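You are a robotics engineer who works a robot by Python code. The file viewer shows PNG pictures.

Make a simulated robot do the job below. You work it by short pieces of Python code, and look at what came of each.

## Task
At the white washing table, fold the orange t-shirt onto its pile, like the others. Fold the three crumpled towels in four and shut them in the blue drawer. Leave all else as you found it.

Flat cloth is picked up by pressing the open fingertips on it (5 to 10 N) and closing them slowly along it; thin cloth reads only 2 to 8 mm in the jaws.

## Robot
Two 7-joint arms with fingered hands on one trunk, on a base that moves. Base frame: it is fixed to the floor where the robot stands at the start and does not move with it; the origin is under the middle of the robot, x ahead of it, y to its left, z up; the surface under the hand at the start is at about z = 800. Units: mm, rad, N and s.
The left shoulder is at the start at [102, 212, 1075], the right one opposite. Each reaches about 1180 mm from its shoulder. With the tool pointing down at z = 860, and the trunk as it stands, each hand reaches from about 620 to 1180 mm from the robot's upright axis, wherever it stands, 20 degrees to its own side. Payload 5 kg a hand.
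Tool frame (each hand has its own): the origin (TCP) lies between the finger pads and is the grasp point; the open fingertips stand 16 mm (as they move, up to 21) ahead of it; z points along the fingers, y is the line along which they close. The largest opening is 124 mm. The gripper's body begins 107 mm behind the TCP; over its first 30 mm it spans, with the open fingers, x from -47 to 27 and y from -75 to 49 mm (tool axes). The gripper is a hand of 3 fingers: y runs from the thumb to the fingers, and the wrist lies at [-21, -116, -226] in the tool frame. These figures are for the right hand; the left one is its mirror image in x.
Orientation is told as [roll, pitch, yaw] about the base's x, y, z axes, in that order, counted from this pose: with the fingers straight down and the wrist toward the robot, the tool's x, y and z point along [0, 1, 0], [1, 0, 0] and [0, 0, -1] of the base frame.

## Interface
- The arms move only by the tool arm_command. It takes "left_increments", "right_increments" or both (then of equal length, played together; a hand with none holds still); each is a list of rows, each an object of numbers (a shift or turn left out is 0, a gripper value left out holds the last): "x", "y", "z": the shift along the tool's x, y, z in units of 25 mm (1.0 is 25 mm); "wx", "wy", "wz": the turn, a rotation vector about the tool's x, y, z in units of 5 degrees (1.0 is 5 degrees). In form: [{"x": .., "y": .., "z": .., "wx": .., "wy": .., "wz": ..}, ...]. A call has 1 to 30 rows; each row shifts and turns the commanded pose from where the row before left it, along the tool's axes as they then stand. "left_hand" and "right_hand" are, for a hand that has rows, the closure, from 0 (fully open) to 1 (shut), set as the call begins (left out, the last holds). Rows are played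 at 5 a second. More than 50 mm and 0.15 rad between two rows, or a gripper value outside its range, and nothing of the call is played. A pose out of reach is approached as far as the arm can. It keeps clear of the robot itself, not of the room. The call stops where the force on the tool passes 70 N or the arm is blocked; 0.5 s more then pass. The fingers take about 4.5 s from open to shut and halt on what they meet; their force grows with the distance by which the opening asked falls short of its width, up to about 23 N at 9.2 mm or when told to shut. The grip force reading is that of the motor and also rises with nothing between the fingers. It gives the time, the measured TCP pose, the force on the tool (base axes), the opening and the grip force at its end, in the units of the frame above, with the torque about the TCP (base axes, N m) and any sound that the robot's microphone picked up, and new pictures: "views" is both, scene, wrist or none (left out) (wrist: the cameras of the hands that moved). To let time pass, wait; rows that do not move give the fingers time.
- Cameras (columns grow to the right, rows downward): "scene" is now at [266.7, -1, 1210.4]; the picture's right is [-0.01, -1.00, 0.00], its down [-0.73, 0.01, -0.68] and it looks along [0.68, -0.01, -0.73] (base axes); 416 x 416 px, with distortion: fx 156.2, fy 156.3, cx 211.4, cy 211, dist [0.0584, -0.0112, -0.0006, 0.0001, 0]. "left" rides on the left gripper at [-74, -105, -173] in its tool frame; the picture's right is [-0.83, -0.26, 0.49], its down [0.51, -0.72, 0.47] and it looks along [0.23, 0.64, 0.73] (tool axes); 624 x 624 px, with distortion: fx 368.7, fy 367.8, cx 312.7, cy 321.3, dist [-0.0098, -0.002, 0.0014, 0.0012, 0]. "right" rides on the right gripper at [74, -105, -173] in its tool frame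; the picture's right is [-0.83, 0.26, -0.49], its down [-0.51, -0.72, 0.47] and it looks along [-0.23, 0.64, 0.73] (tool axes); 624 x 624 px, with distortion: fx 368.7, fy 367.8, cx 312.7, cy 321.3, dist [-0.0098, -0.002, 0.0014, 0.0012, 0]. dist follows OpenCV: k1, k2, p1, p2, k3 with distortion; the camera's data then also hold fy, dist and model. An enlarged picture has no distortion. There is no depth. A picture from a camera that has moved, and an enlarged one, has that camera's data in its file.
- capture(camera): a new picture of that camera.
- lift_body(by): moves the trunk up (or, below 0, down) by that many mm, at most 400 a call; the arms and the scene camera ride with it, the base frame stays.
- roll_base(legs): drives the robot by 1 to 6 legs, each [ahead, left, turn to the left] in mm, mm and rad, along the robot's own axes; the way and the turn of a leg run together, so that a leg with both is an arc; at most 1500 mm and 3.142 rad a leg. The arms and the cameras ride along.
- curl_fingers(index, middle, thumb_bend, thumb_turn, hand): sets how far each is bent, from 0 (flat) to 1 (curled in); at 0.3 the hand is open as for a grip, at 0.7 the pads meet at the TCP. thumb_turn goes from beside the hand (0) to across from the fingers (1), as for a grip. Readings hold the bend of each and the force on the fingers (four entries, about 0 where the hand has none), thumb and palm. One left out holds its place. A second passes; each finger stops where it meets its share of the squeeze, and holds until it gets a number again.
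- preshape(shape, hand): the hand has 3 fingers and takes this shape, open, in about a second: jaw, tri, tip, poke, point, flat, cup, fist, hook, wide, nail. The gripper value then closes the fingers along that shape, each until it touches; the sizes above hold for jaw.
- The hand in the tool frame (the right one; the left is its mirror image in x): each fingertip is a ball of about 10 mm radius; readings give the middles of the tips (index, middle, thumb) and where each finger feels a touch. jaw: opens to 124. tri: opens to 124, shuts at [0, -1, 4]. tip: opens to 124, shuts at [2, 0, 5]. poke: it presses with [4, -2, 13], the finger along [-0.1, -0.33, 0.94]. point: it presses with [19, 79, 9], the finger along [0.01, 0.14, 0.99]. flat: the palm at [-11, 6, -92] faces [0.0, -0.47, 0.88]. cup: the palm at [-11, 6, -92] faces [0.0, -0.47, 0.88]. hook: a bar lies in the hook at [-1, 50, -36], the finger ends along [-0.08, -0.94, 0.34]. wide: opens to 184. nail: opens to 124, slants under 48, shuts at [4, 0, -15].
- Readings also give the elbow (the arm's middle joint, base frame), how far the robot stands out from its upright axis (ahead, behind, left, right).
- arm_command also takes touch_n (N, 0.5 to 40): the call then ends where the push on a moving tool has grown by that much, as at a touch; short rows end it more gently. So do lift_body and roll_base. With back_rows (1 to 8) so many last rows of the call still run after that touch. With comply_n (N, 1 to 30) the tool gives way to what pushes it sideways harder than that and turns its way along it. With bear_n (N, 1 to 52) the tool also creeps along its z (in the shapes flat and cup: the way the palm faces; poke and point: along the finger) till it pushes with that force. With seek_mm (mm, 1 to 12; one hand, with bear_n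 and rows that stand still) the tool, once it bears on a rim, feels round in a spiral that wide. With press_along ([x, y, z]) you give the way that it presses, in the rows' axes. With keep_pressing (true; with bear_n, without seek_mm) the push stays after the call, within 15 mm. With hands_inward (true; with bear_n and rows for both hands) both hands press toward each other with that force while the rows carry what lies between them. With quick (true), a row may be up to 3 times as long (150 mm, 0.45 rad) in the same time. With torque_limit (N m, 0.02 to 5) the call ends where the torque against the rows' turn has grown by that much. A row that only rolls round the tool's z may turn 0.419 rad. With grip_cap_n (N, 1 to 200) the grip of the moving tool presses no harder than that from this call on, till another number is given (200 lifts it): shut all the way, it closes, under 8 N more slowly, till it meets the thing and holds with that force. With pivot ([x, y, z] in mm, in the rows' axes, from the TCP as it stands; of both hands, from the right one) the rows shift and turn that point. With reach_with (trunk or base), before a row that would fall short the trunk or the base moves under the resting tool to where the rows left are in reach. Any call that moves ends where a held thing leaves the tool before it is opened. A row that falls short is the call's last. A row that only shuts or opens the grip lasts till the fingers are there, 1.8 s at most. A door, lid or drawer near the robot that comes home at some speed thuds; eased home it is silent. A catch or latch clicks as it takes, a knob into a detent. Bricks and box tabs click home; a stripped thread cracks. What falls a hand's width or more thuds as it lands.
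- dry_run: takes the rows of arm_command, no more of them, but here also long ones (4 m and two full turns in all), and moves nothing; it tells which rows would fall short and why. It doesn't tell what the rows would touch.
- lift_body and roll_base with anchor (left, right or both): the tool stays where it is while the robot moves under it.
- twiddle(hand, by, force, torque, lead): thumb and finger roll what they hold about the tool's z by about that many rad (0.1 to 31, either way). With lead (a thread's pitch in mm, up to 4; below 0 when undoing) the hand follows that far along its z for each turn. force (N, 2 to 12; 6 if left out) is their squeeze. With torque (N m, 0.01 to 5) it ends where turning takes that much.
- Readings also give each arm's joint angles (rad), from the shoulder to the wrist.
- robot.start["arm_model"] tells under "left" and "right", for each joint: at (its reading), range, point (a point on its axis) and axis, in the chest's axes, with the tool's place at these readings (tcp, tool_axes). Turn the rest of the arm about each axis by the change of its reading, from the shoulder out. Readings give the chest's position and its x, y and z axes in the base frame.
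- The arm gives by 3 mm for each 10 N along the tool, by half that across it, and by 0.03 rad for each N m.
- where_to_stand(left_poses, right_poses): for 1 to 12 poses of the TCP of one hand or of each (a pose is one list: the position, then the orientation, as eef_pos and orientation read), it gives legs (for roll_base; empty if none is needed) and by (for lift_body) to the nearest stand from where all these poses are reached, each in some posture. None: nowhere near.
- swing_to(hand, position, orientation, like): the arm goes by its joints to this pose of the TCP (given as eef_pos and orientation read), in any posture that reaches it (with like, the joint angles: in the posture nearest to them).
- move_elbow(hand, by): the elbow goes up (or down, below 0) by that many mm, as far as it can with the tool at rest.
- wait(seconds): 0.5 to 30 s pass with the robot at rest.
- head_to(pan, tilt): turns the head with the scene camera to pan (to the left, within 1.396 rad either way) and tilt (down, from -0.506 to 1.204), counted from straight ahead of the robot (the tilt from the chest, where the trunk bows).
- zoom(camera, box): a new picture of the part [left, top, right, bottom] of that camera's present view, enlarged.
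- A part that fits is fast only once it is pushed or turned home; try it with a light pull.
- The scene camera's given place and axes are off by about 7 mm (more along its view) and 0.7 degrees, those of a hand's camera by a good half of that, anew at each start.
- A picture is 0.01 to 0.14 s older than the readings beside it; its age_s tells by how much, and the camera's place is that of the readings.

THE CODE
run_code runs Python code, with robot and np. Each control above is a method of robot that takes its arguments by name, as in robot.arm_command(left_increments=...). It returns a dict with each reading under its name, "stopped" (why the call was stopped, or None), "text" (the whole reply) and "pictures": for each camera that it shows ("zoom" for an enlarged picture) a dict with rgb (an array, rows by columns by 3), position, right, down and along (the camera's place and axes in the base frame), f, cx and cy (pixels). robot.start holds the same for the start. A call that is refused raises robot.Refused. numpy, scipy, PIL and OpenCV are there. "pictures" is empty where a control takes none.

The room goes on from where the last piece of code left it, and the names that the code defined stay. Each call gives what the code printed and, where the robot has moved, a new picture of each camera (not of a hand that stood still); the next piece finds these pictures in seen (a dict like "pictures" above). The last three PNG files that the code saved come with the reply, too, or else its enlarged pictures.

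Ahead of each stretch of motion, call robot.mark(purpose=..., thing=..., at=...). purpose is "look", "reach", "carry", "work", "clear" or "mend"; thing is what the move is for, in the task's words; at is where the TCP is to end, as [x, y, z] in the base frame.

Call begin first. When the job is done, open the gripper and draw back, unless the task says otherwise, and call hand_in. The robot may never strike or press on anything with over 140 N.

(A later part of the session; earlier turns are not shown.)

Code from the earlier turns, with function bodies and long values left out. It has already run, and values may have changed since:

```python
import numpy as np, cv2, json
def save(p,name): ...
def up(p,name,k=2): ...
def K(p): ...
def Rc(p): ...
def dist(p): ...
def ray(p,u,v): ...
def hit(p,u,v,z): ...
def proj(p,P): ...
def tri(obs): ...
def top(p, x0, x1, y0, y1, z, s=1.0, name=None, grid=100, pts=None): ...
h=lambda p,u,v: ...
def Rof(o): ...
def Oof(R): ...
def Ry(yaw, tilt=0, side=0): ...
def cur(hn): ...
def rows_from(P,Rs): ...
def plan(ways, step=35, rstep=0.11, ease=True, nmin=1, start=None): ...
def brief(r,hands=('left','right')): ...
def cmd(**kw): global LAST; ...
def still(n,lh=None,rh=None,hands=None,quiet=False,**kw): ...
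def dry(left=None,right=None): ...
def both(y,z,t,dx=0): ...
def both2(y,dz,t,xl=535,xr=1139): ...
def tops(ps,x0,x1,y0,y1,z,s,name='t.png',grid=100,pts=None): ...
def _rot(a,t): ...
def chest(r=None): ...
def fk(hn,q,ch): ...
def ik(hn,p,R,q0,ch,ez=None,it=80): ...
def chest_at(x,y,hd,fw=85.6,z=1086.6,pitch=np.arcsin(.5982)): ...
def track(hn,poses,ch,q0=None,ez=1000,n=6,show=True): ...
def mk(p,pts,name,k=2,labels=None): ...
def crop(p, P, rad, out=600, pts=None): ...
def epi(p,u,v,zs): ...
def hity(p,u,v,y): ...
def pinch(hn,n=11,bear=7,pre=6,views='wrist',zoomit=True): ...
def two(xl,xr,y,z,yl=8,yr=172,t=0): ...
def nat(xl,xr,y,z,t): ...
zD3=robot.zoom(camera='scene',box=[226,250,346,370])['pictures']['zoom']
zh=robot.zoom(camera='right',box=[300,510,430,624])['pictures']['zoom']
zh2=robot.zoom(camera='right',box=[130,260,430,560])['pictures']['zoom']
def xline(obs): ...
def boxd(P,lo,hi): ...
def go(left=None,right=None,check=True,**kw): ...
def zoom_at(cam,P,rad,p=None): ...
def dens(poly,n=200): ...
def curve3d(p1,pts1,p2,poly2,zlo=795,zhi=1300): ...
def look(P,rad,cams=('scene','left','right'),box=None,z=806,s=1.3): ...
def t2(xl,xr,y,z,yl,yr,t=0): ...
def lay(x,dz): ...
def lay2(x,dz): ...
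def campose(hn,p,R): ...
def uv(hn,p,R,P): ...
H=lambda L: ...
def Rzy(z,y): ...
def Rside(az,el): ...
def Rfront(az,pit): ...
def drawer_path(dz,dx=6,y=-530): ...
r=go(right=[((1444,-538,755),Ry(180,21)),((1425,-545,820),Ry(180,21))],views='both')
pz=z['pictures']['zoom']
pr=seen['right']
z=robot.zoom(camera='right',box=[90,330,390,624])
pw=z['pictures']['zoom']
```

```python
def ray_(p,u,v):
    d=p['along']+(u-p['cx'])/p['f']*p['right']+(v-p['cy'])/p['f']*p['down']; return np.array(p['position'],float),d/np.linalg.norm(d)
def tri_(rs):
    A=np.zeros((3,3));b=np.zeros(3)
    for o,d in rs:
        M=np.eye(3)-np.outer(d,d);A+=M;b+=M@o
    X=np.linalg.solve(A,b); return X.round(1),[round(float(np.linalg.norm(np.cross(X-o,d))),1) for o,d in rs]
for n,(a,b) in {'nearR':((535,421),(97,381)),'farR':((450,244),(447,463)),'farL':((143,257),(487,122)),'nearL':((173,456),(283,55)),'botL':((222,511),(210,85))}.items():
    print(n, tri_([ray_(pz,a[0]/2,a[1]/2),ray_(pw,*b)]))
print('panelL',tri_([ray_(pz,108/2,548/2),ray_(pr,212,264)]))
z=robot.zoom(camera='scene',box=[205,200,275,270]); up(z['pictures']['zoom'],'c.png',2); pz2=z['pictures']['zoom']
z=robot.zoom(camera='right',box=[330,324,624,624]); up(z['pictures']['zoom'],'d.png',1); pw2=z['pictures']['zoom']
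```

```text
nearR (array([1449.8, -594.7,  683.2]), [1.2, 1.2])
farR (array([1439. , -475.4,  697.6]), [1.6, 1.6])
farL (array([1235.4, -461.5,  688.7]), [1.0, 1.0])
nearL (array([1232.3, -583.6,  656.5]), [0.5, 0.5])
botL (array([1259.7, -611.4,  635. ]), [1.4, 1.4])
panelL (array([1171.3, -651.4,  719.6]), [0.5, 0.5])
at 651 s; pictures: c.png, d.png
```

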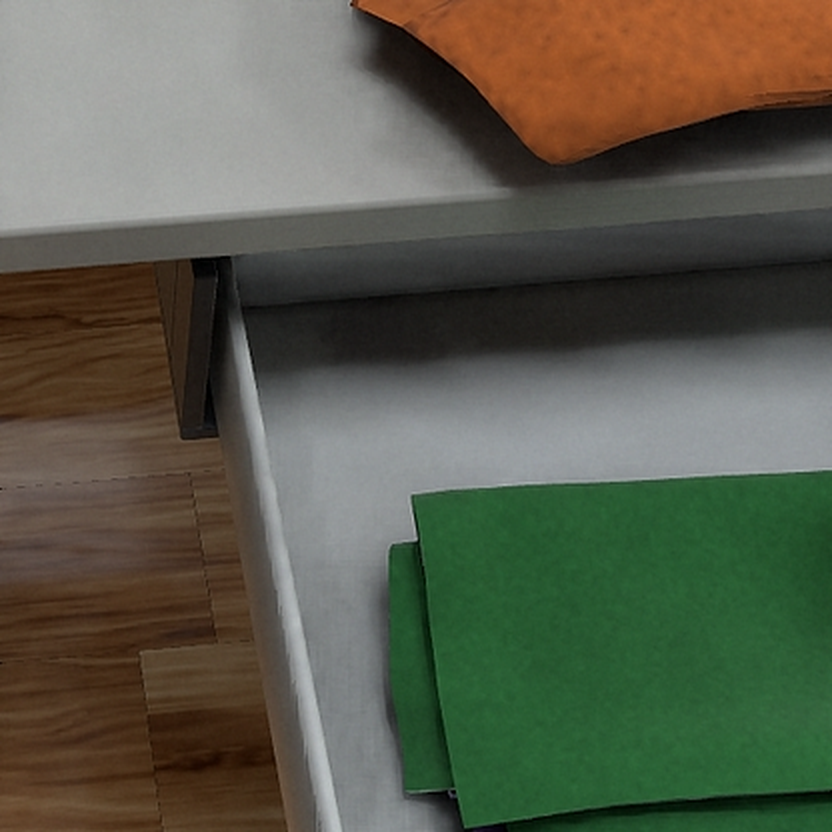

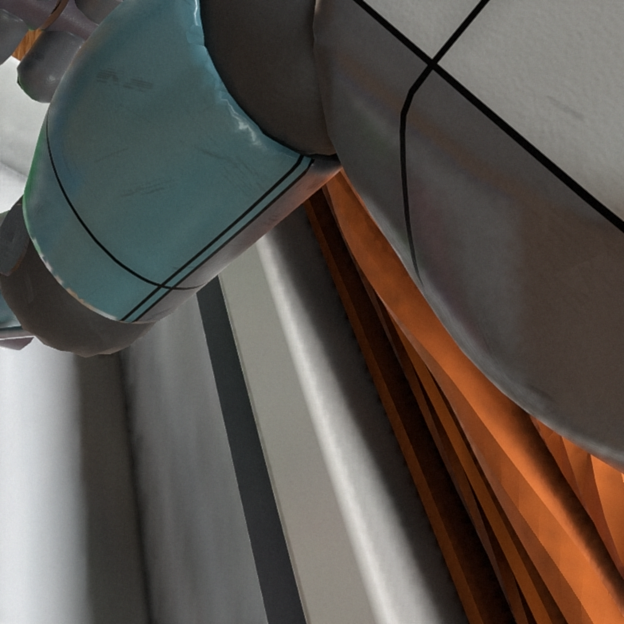

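```python
def hy(p,u,v,y):
    o,d=ray_(p,u,v); return (o+d*(y-o[1])/d[1]).round(0)
for n,uv in {'dark low':(232,450),'dark up':(258,450),'light top':(318,450)}.items():
    print(n,[hy(pw2,*uv,y) for y in (-395,-380,-370)])
up(p2,'b.png',1)
print(Ry(90,60).round(2)); print(Ry(180,21).round(2))
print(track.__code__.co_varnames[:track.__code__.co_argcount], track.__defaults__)
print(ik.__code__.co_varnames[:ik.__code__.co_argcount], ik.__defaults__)
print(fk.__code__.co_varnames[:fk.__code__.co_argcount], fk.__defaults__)
print([ (j['range']) for j in robot.start['arm_model']['right']['joints']] if 'joints' in robot.start['arm_model']['right'] else robot.start['arm_model']['right'].keys())
```

```text
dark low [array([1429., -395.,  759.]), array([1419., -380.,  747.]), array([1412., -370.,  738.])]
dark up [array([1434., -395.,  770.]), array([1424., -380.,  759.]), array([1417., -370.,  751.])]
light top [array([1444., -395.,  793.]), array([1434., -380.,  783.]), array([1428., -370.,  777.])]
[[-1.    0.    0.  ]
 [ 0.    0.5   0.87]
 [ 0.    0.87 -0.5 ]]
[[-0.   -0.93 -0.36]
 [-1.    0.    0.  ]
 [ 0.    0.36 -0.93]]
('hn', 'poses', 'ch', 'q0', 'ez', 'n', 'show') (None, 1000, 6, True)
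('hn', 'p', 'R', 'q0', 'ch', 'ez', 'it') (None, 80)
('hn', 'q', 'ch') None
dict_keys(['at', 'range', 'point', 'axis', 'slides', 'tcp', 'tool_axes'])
at 651 s; pictures: b.png
```

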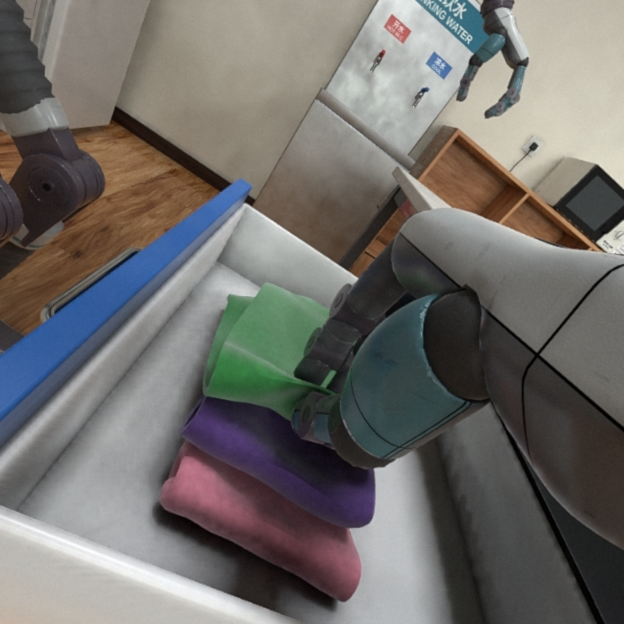

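```python
print(np.round(robot.start['arm_model']['right']['range'],2).tolist())
ch=chest()
for Rp,nm in [(Ry(90,55),'90,55'),(Ry(120,55),'120,55'),(Ry(135,50),'135,50'),(Ry(180,21,45),'180,21,+45'),(Ry(180,21,-45),'180,21,-45'),(Ry(150,40,30),'150,40,30'),(Ry(150,40,-30),'150,40,-30')]:
    print(nm,'z',Rp[:,2].round(2),'y',Rp[:,1].round(2),'wrist',(Rp@np.array([-21,-116,-226])).round(0),'cam',(Rp@np.array([74,-105,-173])).round(0))
    P=[(np.array([1390,-690,800.]),Rp),(np.array([1370,-695,695.]),Rp),(np.array([1370,-400,695.]),Rp)]
    try: track('right',P,ch,ez=1000,n=3)
    except Exception as e: print('err',e)
```

```text
[[-1.15, 2.97], [-0.4, 2.57], [-2.57, 2.57], [0.03, 2.51], [-2.86, 2.86], [-2.01, 2.01], [-3.0, 3.0]]
90,55 z [ 0.    0.82 -0.57] y [0.   0.57 0.82] wrist [  21. -252.   35.] cam [ -74. -202.   13.]
  right [1390. -690.  800.] err 0/0 [-0.5   0.12  0.35  2.42  2.83 -0.21 -2.48] elb [ 1342. -1369.   927.] wr [1411. -941.  835.]
  right [1370. -695.  695.] err 0/0 [-0.42  0.04  0.27  2.19  2.83 -0.39 -2.61] elb [ 1300. -1348.   892.] wr [1391. -946.  730.]
  right [1370. -400.  695.] err 0/1 [ 1.12  1.12 -1.55  1.92  2.01  1.18 -0.89] elb [1685. -844. 1000.] wr [1391. -651.  730.]
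120,55 z [-0.41  0.71 -0.57] y [-0.29  0.5   0.82] wrist [ 144. -207.   35.] cam [  37. -212.   13.]
  right [1390. -690.  800.] err 0/0 [-0.56  0.57  0.44  2.26  2.83 -0.55 -2.21] elb [ 1542. -1313.   985.] wr [1534. -897.  835.]
  right [1370. -695.  695.] err 0/0 [-0.43  0.52  0.25  2.06  2.83 -0.64 -2.38] elb [ 1518. -1295.   934.] wr [1514. -902.  730.]
  right [1370. -400.  695.] err 1/1 [ 0.29  0.72 -0.12  1.74  2.83 -0.38 -2.19] elb [ 1583. -1031.   839.] wr [1514. -607.  730.]
135,50 z [-0.54  0.54 -0.64] y [-0.45  0.45  0.77] wrist [ 190. -160.   56.] cam [  89. -194.   31.]
  right [1390. -690.  800.] err 0/0 [-0.53  0.72  0.5   2.2   2.63 -0.7  -1.94] elb [ 1599. -1268.  1000.] wr [1580. -850.  856.]
  right [1370. -695.  695.] err 0/0 [-0.43  0.79  0.21  2.03  2.83 -0.69 -2.29] elb [ 1617. -1230.   980.] wr [1560. -855.  751.]
  right [1370. -400.  695.] err 0/0 [ 0.45  0.93 -0.34  1.64  2.83 -0.56 -2.06] elb [1647. -967.  903.] wr [1560. -560.  752.]
180,21,+45 z [-0.25 -0.71 -0.66] y [-0.93  0.    0.36] wrist [160. 175.  94.] cam [161.  70. 125.]
  right [1390. -690.  800.] err 0/0 [ 0.67  1.16 -0.51  1.82  2.3  -1.69 -1.06] elb [1702. -918. 1000.] wr [1550. -516.  893.]
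  right [1370. -695.  695.] err 0/0 [ 0.92  1.14 -0.99  1.67  2.3  -1.54 -1.28] elb [1693. -874. 1000.] wr [1530. -520.  788.]
  right [1370. -400.  695.] err 0/0 [ 1.59  0.59 -1.57  0.61  2.53 -1.9  -1.5 ] elb [1506. -614. 1000.] wr [1530. -226.  788.]
180,21,-45 z [-0.25  0.71 -0.66] y [-0.93  0.    0.36] wrist [ 171. -145.  121.] cam [ 123. -175.   28.]
  right [1390. -690.  800.] err 0/0 [-0.53  0.71  0.59  2.34  2.11 -0.79 -2.2 ] elb [ 1599. -1269.  1000.] wr [1561. -834.  921.]
  right [1370. -695.  695.] err 0/0 [-0.48  0.81  0.3   2.18  2.26 -0.62 -2.53] elb [ 1627. -1233.  1000.] wr [1541. -839.  816.]
  right [1370. -400.  695.] err 0/0 [ 0.71  1.17 -0.72  1.76  2.7  -0.42 -2.58] elb [1702. -914. 1000.] wr [1541. -544.  816.]
150,40,30 z [-0.73 -0.15 -0.66] y [-0.66  0.38  0.64] wrist [246.  10.  67.] cam [185. -81.  76.]
  right [1390. -690.  800.] err 0/0 [-0.16  1.05  0.27  1.95  2.51 -1.23 -1.4 ] elb [ 1691. -1099.  1000.] wr [1635. -680.  867.]
  right [1370. -695.  695.] err 0/0 [ 0.02  1.13 -0.15  1.79  2.62 -1.14 -1.68] elb [ 1702. -1049.  1000.] wr [1615. -685.  762.]
  right [1370. -400.  695.] err 0/0 [ 1.22  0.96 -1.16  1.15  2.83 -1.26 -1.64] elb [1644. -775.  979.] wr [1615. -390.  762.]
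150,40,-30 z [-0.23  0.71 -0.66] y [-0.66  0.38  0.64] wrist [ 144. -193.   83.] cam [  57. -207.   19.]
  right [1390. -690.  800.] err 0/0 [-0.58  0.6   0.52  2.35  2.39 -0.51 -2.14] elb [ 1558. -1309.  1000.] wr [1534. -882.  883.]
  right [1370. -695.  695.] err 0/0 [-0.52  0.73  0.22  2.17  2.83 -0.46 -2.72] elb [ 1598. -1265.   994.] wr [1514. -887.  778.]
  right [1370. -400.  695.] err 0/0 [ 0.37  0.96 -0.32  1.82  2.83 -0.25 -2.44] elb [1655. -990.  913.] wr [1514. -592.  779.]
at 651 s; pictures: none, as the robot has not moved
```

```python
Rp=Ry(180,21,-45)
robot.mark(purpose='reach',thing='blue drawer',at=[1360,-698,692])
r=go(right=[((1400,-650,820),Ry(180,21,-22)),((1372,-712,770),Ry(180,21,-40)),((1362,-712,715),Rp),((1360,-698,692),Rp)],rh=0.95,step=22,views='both',quiet=True)
brief(r)
z=robot.zoom(camera='scene',box=[220,215,340,335]); pz=z['pictures']['zoom']; up(pz,'c.png',2)
```

```text
t=655.4 stopped=None
 left pos [599.3, -370.1, 1009.9] ori [0.0, -0.14, 1.358] F [-0.1, 0.8, -0.1] w 51.0 grip 0.1 ff [0.0, 0.1, 0.1, 0.0, 0.1, 0.0]
    q [1.56, 1.48, -0.96, 1.99, 1.31, -0.9, 0.35] elbow [372.9, -914.0, 1182.0]
 right pos [1360.1, -697.9, 692.9] ori [-0.784, -0.372, -3.14] F [0.8, -0.2, 0.0] w 7.6 grip 0.1 ff [0.0, 0.0, 0.1, 0.0, 0.0, 0.0]
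    q [-0.3, 0.4, 0.44, 2.19, 1.84, -1.03, -2.24] elbow [1474.8, -1275.9, 880.9]
 right joints allow a turn about the tool's z of: [2.967, -1.745]
at 655 s; pictures: scene, right, c.png
```

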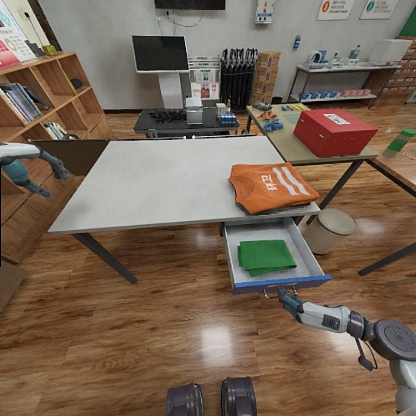

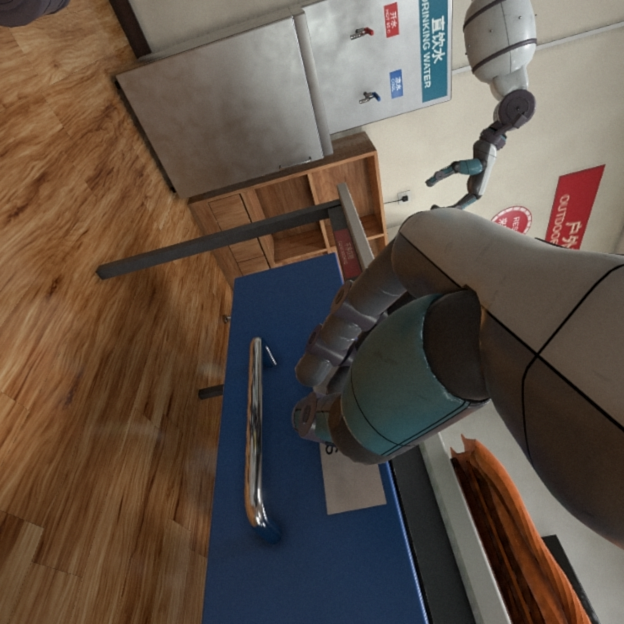

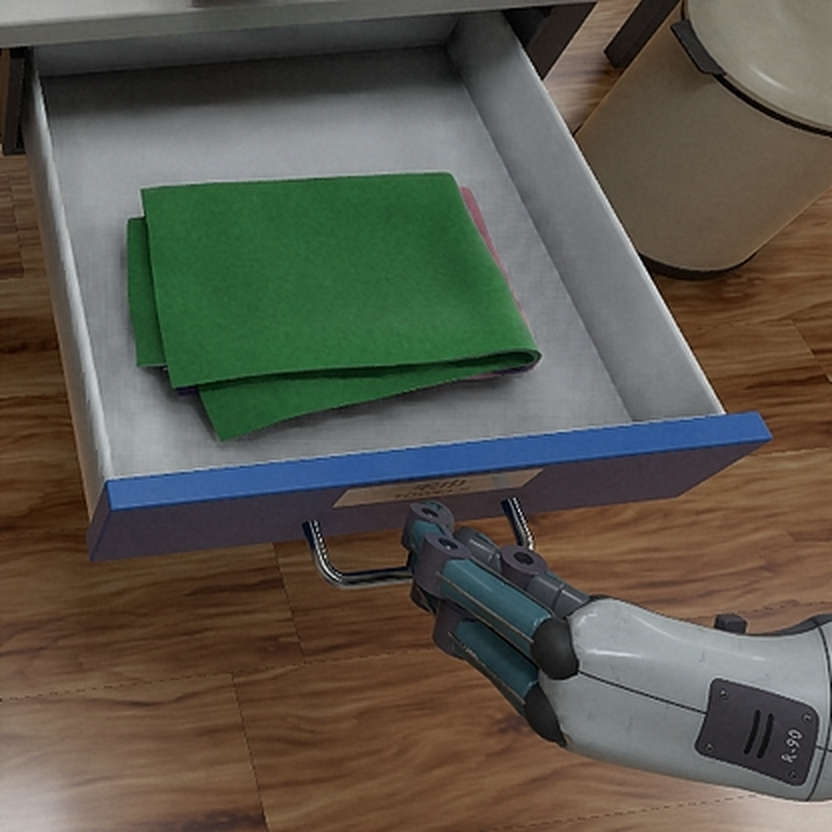

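```python
robot.mark(purpose='work',thing='blue drawer',at=[1360,-410,692])
r=go(right=[((1360,-676,692),Rp)]+[((1360,y,692),Rp) for y in (-665,-650,-560,-470,-450)],step=16,quiet=True,views='both')
brief(r); print([l for l in r['text'].split('\n') if 'sound' in l or 'heard' in l])
z=robot.zoom(camera='scene',box=[210,180,330,300]); pz=z['pictures']['zoom']; up(pz,'c.png',2)
```

```text
t=659.5 stopped=None
 left pos [599.2, -370.9, 1010.4] ori [0.0, -0.14, 1.358] F [-0.2, 1.0, 0.0] w 51.0 grip 0.0 ff [0.0, 0.0, 0.0, 0.0, 0.1, 0.1]
    q [1.56, 1.48, -0.96, 1.99, 1.31, -0.9, 0.35] elbow [372.9, -914.0, 1182.0]
 right pos [1358.5, -455.0, 691.5] ori [-0.782, -0.363, -3.136] F [-1.4, -11.8, -3.6] w 7.3 grip 0.0 ff [0.0, 11.6, 0.1, 0.1, 0.0, 0.1]
    q [0.29, 0.56, 0.15, 1.88, 1.68, -0.98, -1.98] elbow [1528.8, -1040.1, 800.1]
 right joints allow a turn about the tool's z of: [1.571, -4.014]
[]
at 660 s; pictures: scene, right, c.png
```

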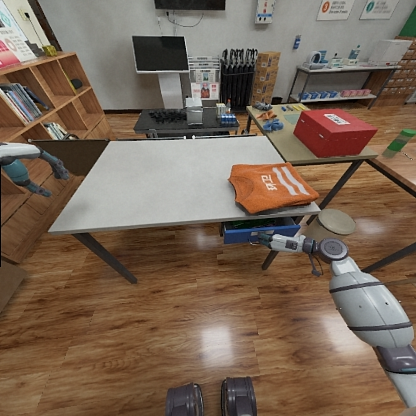

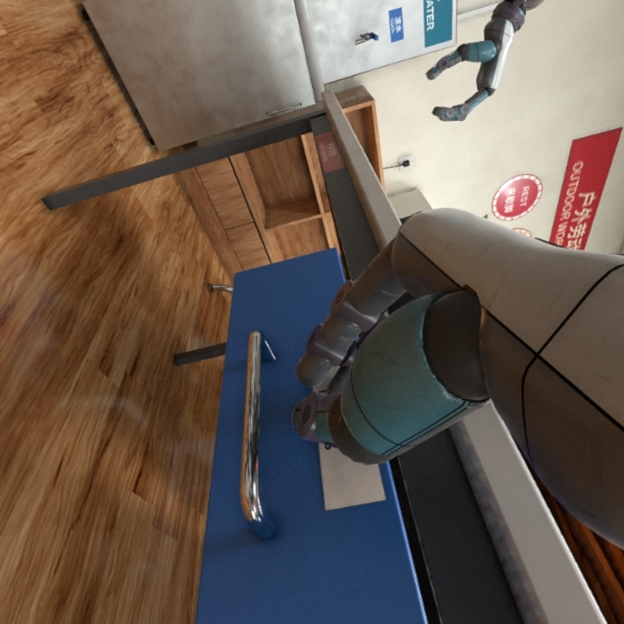

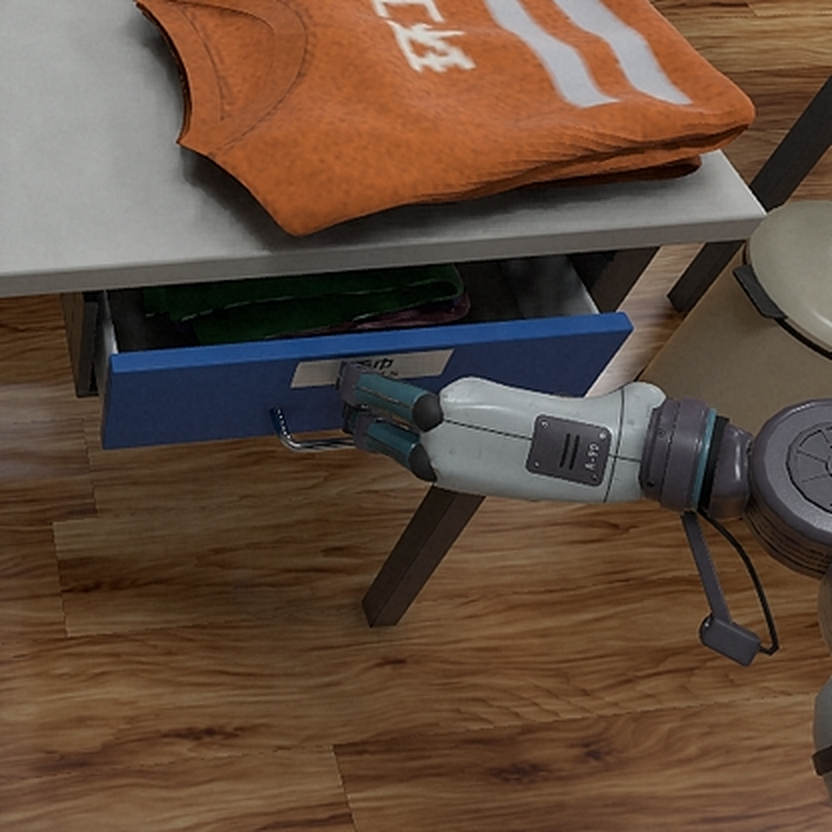

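```python
r=go(right=[((1359,-398,691.5),Rp)],step=4,touch_n=9,quiet=True,views='both')
brief(r); print(r['text'][:400]); print([l for l in r['text'].split('\n') if 'sound' in l or 'heard' in l or 'micro' in l])
z=robot.zoom(camera='scene',box=[210,180,330,300]); pz=z['pictures']['zoom']; up(pz,'c.png',2)
```

```text
t=662.6 stopped=stopped in row 13 (right hand): the force on the tool changed by as much as was asked; the commanded pose now lies on the row's line, as far along as the tool got
 left pos [599.1, -370.6, 1010.1] ori [0.0, -0.139, 1.36] F [0.1, 0.8, 0.0] w 51.0 grip 0.0 ff [0.1, 0.0, 0.0, 0.1, 0.0, 0.1]
    q [1.56, 1.48, -0.96, 1.99, 1.31, -0.9, 0.35] elbow [372.9, -914.0, 1182.0]
 right pos [1357.9, -420.7, 691.8] ori [-0.787, -0.363, -3.138] F [-0.7, -7.2, -0.7] w 6.7 grip 0.0 ff [0.0, 6.9, 0.0, 0.0, 0.0, 0.1]
    q [0.37, 0.56, 0.11, 1.81, 1.67, -0.98, -1.97] elbow [1526.9, -1007.1, 795.0]
 right joints allow a turn about the tool's z of: [1.571, -4.014] | heard: thud | stopped in row 13 (right hand): the force on the tool changed by as much as was asked; the commanded pose now lies on the row's line, as far along as the tool got
time: 662.6
left_eef_pos: [599.1, -370.6, 1010.1]
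left_orientation: [0.0, -0.139, 1.36]
left_force: [0.1, 0.8, 0.0]
left_wrist_torque: [-0.16, 0.01, -0.03]
left_gripper_width: 51.0
left_grasp_force: 0.0
left_shape: jaw
left_bend: [0.53, 0.53, 0.54, 1.0]
left_finger forces: [0.1, 0.0, 0.0, 0.1, 0.0, 0.1]
left_fingertips: [[-8.3, 35.8, 5.2], [15.0, 36.0, 5.1], [-0.4, -36.3, 3.3]]
left_joint angles: 
['heard: thud']
at 663 s; pictures: scene, right, c.png
```

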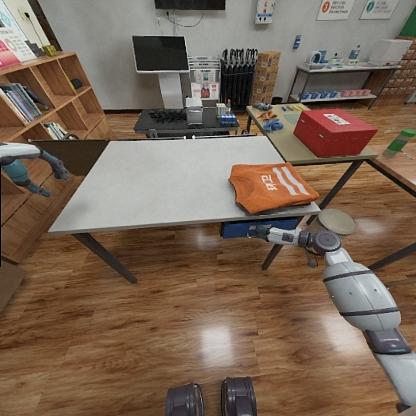

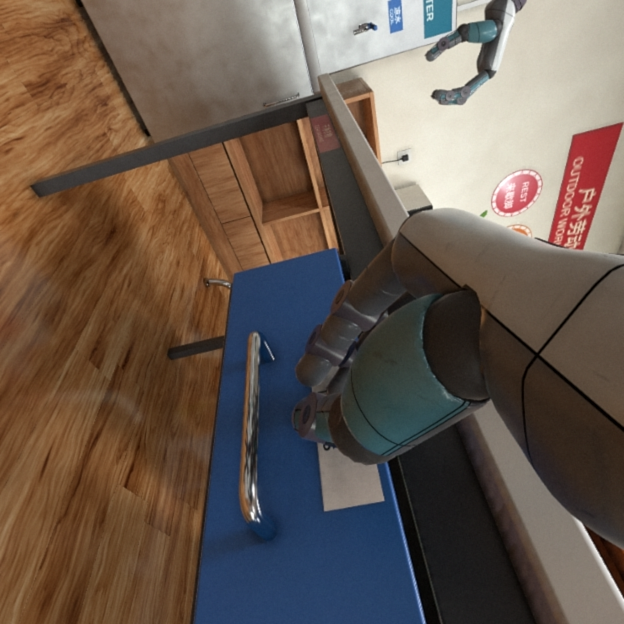

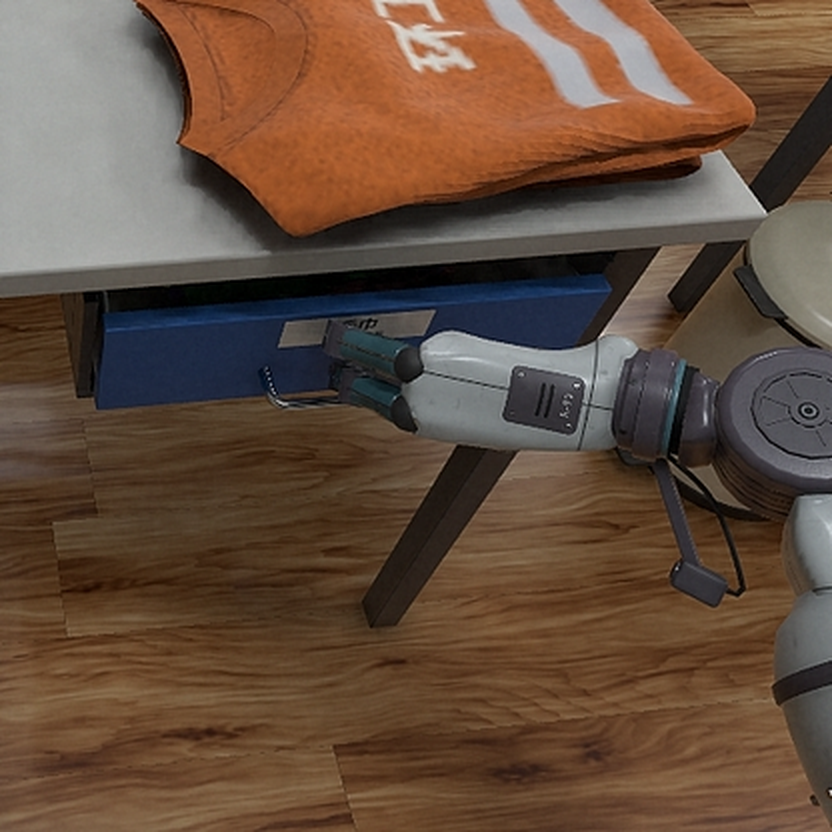

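```python
z=robot.zoom(camera='scene',box=[210,205,280,275]); pz2=z['pictures']['zoom']; up(pz2,'c.png',2)
z=robot.zoom(camera='right',box=[190,200,400,410]); pw2=z['pictures']['zoom']; up(pw2,'d.png',1)
def hz(p,u,v,zz):
    o,d=ray_(p,u,v); return (o+d*(zz-o[2])/d[2]).round(1)
print('corner now',hz(pz,106/2,329/2,719.6),'tri',tri_([ray_(pz,106/2,329/2),ray_(seen['right'],337,250)]))
print('handle', hz(pz,300/2,403/2,654))
```

```text
corner now [1170.3 -395.9  719.6] tri (array([1171.7, -393.9,  721.4]), [3.0, 3.0])
handle [1311.7 -428.1  654. ]
at 663 s; pictures: c.png, d.png
```

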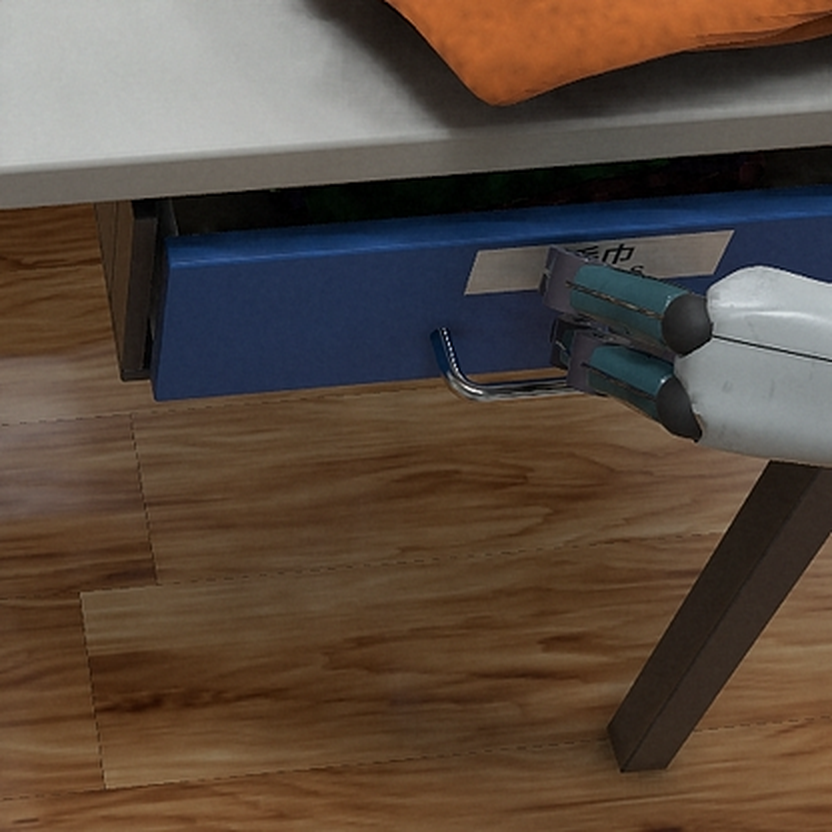

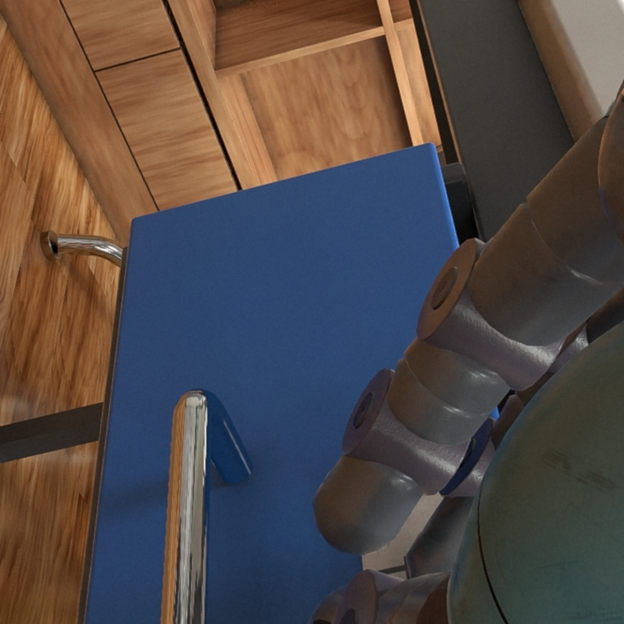

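```python
L=[]
for k,v in list(globals().items()):
    if isinstance(v,dict):
        if 'rgb' in v and 'position' in v: L.append((k,v))
        elif 'pictures' in v and isinstance(v['pictures'],dict):
            for kk,vv in v['pictures'].items(): L.append((k+'.'+kk,vv))
        else:
            for kk,vv in v.items():
                if isinstance(vv,dict) and 'rgb' in vv: L.append((k+'.'+str(kk),vv))
    elif isinstance(v,(list,tuple)):
        for i,vv in enumerate(v[:20]):
            if isinstance(vv,dict) and 'rgb' in vv: L.append((k+'[%d]'%i,vv))
for k,v in L:
    if v['position'][1]<-500: print(k,np.round(v['position']),round(v['f']),np.round(v['along'],2))
print(r['text'])
```

```text
seen.scene [1067. -830. 1342.] 156 [ 0.06  0.66 -0.75]
seen.right [1482. -595.  721.] 369 [-0.73  0.68 -0.1 ]
seen.left [ 644. -512. 1167.] 369 [-0.07  0.77 -0.63]
z1 [ 826. -593. 1214.] 549 [-0.    0.7  -0.72]
r.scene [1067. -830. 1342.] 156 [ 0.06  0.66 -0.75]
r.right [1482. -595.  721.] 369 [-0.73  0.68 -0.1 ]
z.zoom [1482. -595.  721.] 1089 [-0.73  0.68 -0.1 ]
zs [1066. -630. 1343.] 1433 [ 0.06  0.66 -0.75]
pA [ 829. -592. 1212.] 156 [-0.    0.7  -0.72]
LAST.scene [1067. -830. 1342.] 156 [ 0.06  0.66 -0.75]
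LAST.right [1482. -595.  721.] 369 [-0.73  0.68 -0.1 ]
hA.scene [ 829. -592. 1212.] 156 [-0.    0.7  -0.72]
zA [ 829. -592. 1212.] 303 [-0.    0.7  -0.72]
zD [ 829. -592. 1212.] 538 [-0.    0.7  -0.72]
zP [ 829. -592. 1212.] 511 [-0.    0.7  -0.72]
c [1067. -630. 1342.] 556 [ 0.06  0.66 -0.75]
zr [1540. -603.  897.] 1143 [-0.86  0.23 -0.45]
zP2 [ 826. -594. 1213.] 511 [-0.    0.7  -0.72]
p [1067. -830. 1342.] 156 [ 0.06  0.66 -0.75]
zq [ 826. -626. 1349.] 454 [-0.    0.7  -0.72]
hB.scene [1259. -626. 1349.] 156 [ 0.    0.7  -0.72]
zG [1259. -626. 1349.] 1252 [ 0.    0.7  -0.72]
zK [1259. -626. 1349.] 1166 [ 0.    0.7  -0.72]
zU [1259. -626. 1349.] 1310 [ 0.    0.7  -0.72]
zD2 [1259. -626. 1349.] 549 [ 0.    0.7  -0.72]
zs1 [1066. -630. 1344.] 455 [ 0.06  0.66 -0.75]
pr [1586. -619.  944.] 369 [-0.86  0.23 -0.45]
zD3 [1059. -626. 1349.] 561 [ 0.    0.7  -0.72]
pH [1074. -655. 1320.] 156 [ 0.09  0.35 -0.93]
zh [1038. -568. 1088.] 1761 [ 0.23  0.76 -0.61]
zh2 [1282. -692.  761.] 761 [ 0.23  0.97 -0.06]
pDr [1468. -761.  994.] 369 [-0.45  0.73 -0.51]
zd [1068. -828. 1344.] 477 [ 0.06  0.66 -0.75]
pc [1457. -644. 1213.] 369 [-0.74  0.29 -0.61]
pk1 [1542. -609.  947.] 369 [-0.73  0.26 -0.63]
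zk1 [1067. -828. 1343.] 603 [ 0.06  0.66 -0.75]
hC.scene [1067. -632. 1344.] 156 [ 0.06  0.66 -0.75]
gs [1067. -632. 1344.] 1199 [ 0.06  0.66 -0.75]
ps.scene [1067. -631. 1343.] 586 [ 0.06  0.66 -0.75]
zp [1067. -630. 1343.] 571 [ 0.06  0.66 -0.75]
qs [1067. -630. 1344.] 2267 [ 0.06  0.66 -0.75]
P_scene [1067. -630. 1344.] 156 [ 0.06  0.66 -0.75]
zs2 [1066. -630. 1342.] 2422 [ 0.06  0.66 -0.75]
zs2c [1066. -630. 1342.] 2422 [ 0.06  0.66 -0.75]
s1 [1067. -830. 1342.] 809 [ 0.06  0.66 -0.75]
s2 [1067. -830. 1342.] 1201 [ 0.06  0.66 -0.75]
s3 [1067. -631. 1344.] 2158 [ 0.06  0.66 -0.75]
p2 [1591. -610.  841.] 369 [-0.86  0.23 -0.46]
pz [1067. -830. 1342.] 549 [ 0.06  0.66 -0.75]
pw [1586. -619.  944.] 759 [-0.86  0.23 -0.45]
pz2 [1067. -830. 1342.] 936 [ 0.06  0.66 -0.75]
pw2 [1482. -595.  721.] 1089 [-0.73  0.68 -0.1 ]
time: 662.6
left_eef_pos: [599.1, -370.6, 1010.1]
left_orientation: [0.0, -0.139, 1.36]
left_force: [0.1, 0.8, 0.0]
left_wrist_torque: [-0.16, 0.01, -0.03]
left_gripper_width: 51.0
left_grasp_force: 0.0
left_shape: jaw
left_bend: [0.53, 0.53, 0.54, 1.0]
left_finger forces: [0.1, 0.0, 0.0, 0.1, 0.0, 0.1]
left_fingertips: [[-8.3, 35.8, 5.2], [15.0, 36.0, 5.1], [-0.4, -36.3, 3.3]]
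left_joint angles: [1.555, 1.485, -0.962, 1.991, 1.312, -0.902, 0.353]
left_elbow: [372.9, -914.0, 1182.0]
right_eef_pos: [1357.9, -420.7, 691.8]
right_orientation: [-0.787, -0.363, -3.138]
right_force: [-0.7, -7.2, -0.7]
right_wrist_torque: [0.05, 0.04, 0.12]
right_gripper_width: 6.7
right_grasp_force: 0.0
right_shape: jaw
right_bend: [0.69, 0.67, 0.67, 1.0]
right_finger forces: [0.0, 6.9, 0.0, 0.0, 0.0, 0.1]
right_fingertips: [[7.9, 12.0, 4.8], [-16.5, 12.8, 5.8], [0.0, -13.5, 2.9]]
right_touch: [-, [-21.6, 8.9, 15.6], -]
right_joint angles: [0.368, 0.557, 0.112, 1.813, 1.67, -0.983, -1.974]
right_elbow: [1526.9, -1007.1, 795.0]
right joints allow a turn about the tool's z of: [1.571, -4.014]
trunk travel left (down, up): [-395.0, 169.0]
robot x, y, heading: [1060.4, -1058.0, 1.574]
stands out: [770.0, 270.0, 770.0, 580.0]
chest position: [1059.4, -999.5, 1210.1]
chest axes: [[-0.0038, 0.8661, -0.4999], [-1.0, -0.0044, -0.0001], [-0.0023, 0.4999, 0.8661]]
head pan, tilt: [-0.098, 0.852]
heard: thud
stopped in row 13 (right hand): the force on the tool changed by as much as was asked; the commanded pose now lies on the row's line, as far along as the tool got
at 663 s; pictures: none, as the robot has not moved
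```

```python
up(zh,'a.png',1); up(zh2,'b.png',1); up(zD3,'c.png',2)
print(zh['rgb'].shape, zh2['rgb'].shape)
```

```text
(624, 624, 3) (624, 624, 3)
at 663 s; pictures: a.png, b.png, c.png
```

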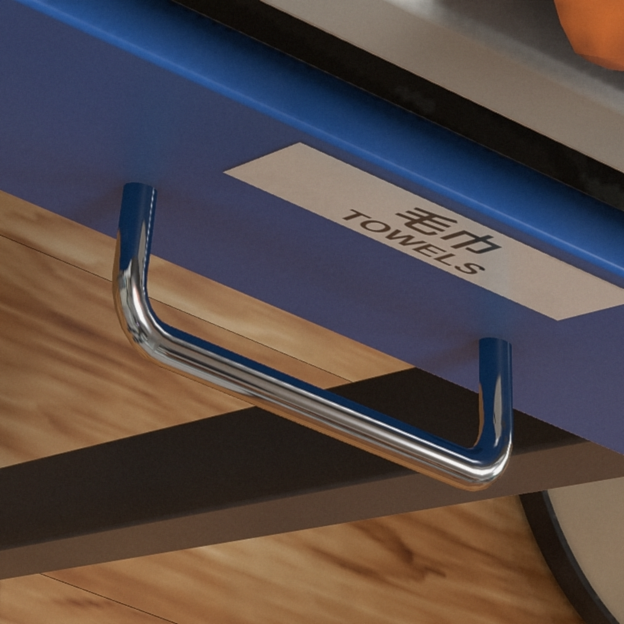

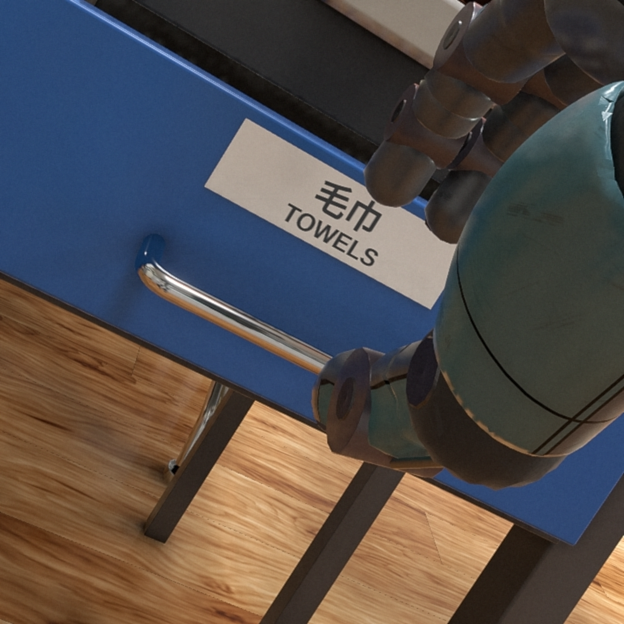

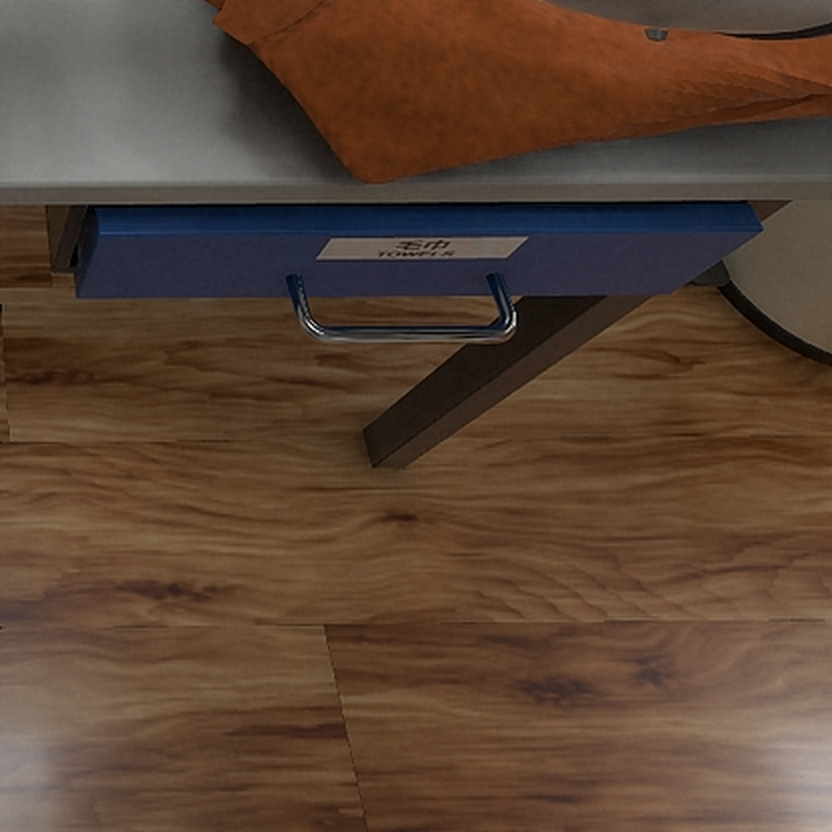

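```python
def hx(p,u,v,x):
    o,d=ray_(p,u,v); return (o+d*(x-o[0])/d[0]).round(1)
for nm,p_,pts in [('before',zD3,dict(top=(100,237),bot=(77,297),hous=(52,272),handle=(400,338),tedge=(100,183))),('now',pz2,dict(top=(171,267),bot=(156,400),hous=(121,379),handle=(520,393),tedge=(100,163)))]:
    print(nm,{k:hz(p_,u/2,v/2,{'top':721,'bot':615,'hous':615,'handle':654,'tedge':800}[k]).tolist() for k,(u,v) in pts.items()})
```

```text
before {'top': [1168.7, -397.5, 721.0], 'bot': [1168.5, -394.6, 615.0], 'hous': [1154.6, -380.0, 615.0], 'handle': [1343.3, -429.0, 654.0], 'tedge': [1158.2, -400.5, 800.0]}
now {'top': [1169.7, -398.7, 721.0], 'bot': [1169.9, -396.2, 615.0], 'hous': [1155.7, -383.8, 615.0], 'handle': [1318.8, -430.6, 654.0], 'tedge': [1137.4, -404.8, 800.0]}
at 663 s; pictures: none, as the robot has not moved
```

```python
robot.mark(purpose='clear',thing='blue drawer',at=[1400,-640,860])
pl,Rl=cur('left')
W=[((1360,-470,705),Rp),((1375,-560,765),Ry(180,21,-38)),((1400,-640,860),Ry(180,21,-25))]
r=go(right=W,left=[(pl,Rl)]*3,rh=0.0,lh=0.0,step=18,quiet=True,views='both')
brief(r); print([l for l in r['text'].split('\n') if 'heard' in l])
z=robot.zoom(camera='scene',box=[210,145,330,265]); pz=z['pictures']['zoom']; up(pz,'c.png',2)
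```

```text
t=666.7 stopped=None
 left pos [599.1, -370.3, 1009.9] ori [0.0, -0.139, 1.358] F [-0.2, 0.9, -0.2] w 117.2 grip 0.1 ff [0.0, 0.0, 0.0, 0.0, 0.0, 0.0]
    q [1.56, 1.48, -0.96, 1.99, 1.31, -0.9, 0.35] elbow [372.9, -914.0, 1182.0]
 right pos [1400.7, -637.7, 860.1] ori [-0.442, -0.368, 3.136] F [0.7, -0.1, -0.1] w 117.8 grip 0.1 ff [0.1, 0.0, 0.0, 0.0, 0.0, 0.0]
    q [-0.11, 0.79, 0.62, 2.28, 1.92, -1.22, -1.52] elbow [1624.9, -1147.0, 921.9]
 left joints allow a turn about the tool's z of: [3.316, -2.618] | right joints allow a turn about the tool's z of: [1.222, -2.094]
[]
at 667 s; pictures: scene, right, left, c.png
```

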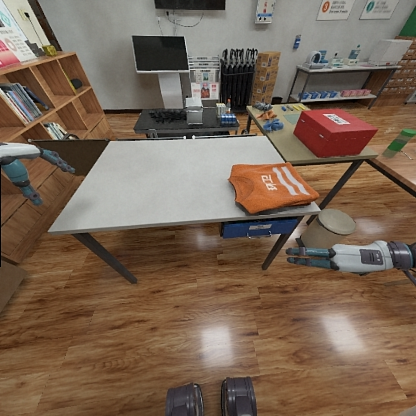

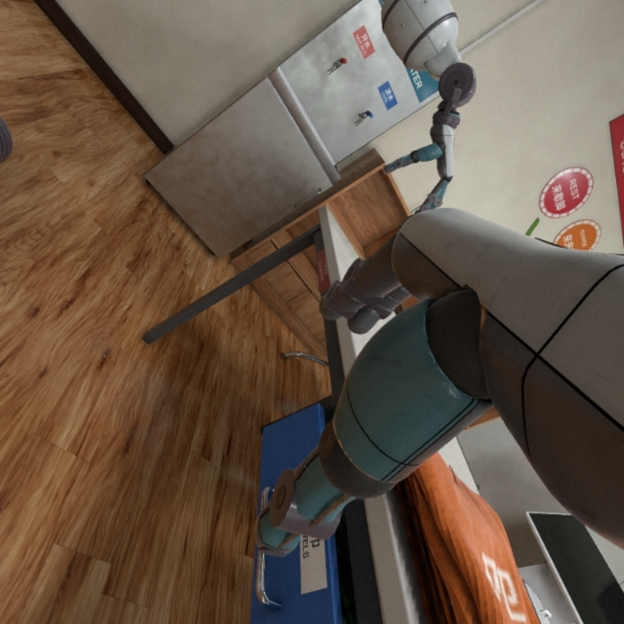

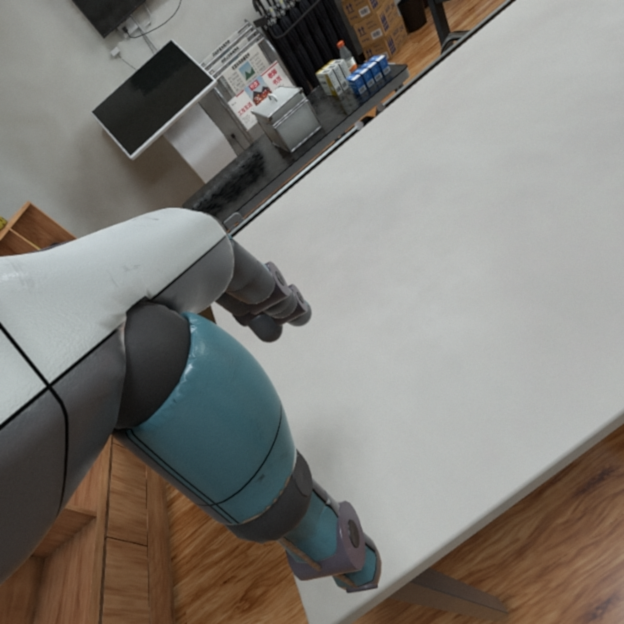

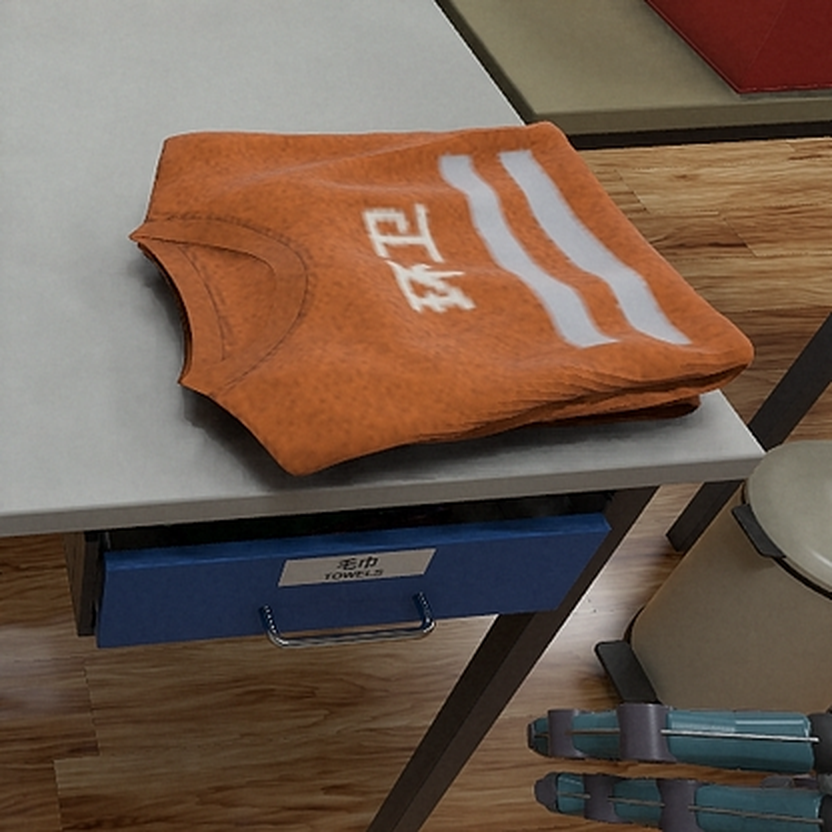

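```python
for k,(u,v,zz) in dict(top=(105,565,721),bot=(98,647,615),hous=(77,635,615)).items():
    print(k,hz(pz,u/2,v/2,zz))
```

```text
top [1169.  -394.4  721. ]
bot [1169.8 -395.6  615. ]
hous [1155.2 -383.5  615. ]
at 667 s; pictures: none, as the robot has not moved
```

Request:
hand_in()

```text
Handed in.
```

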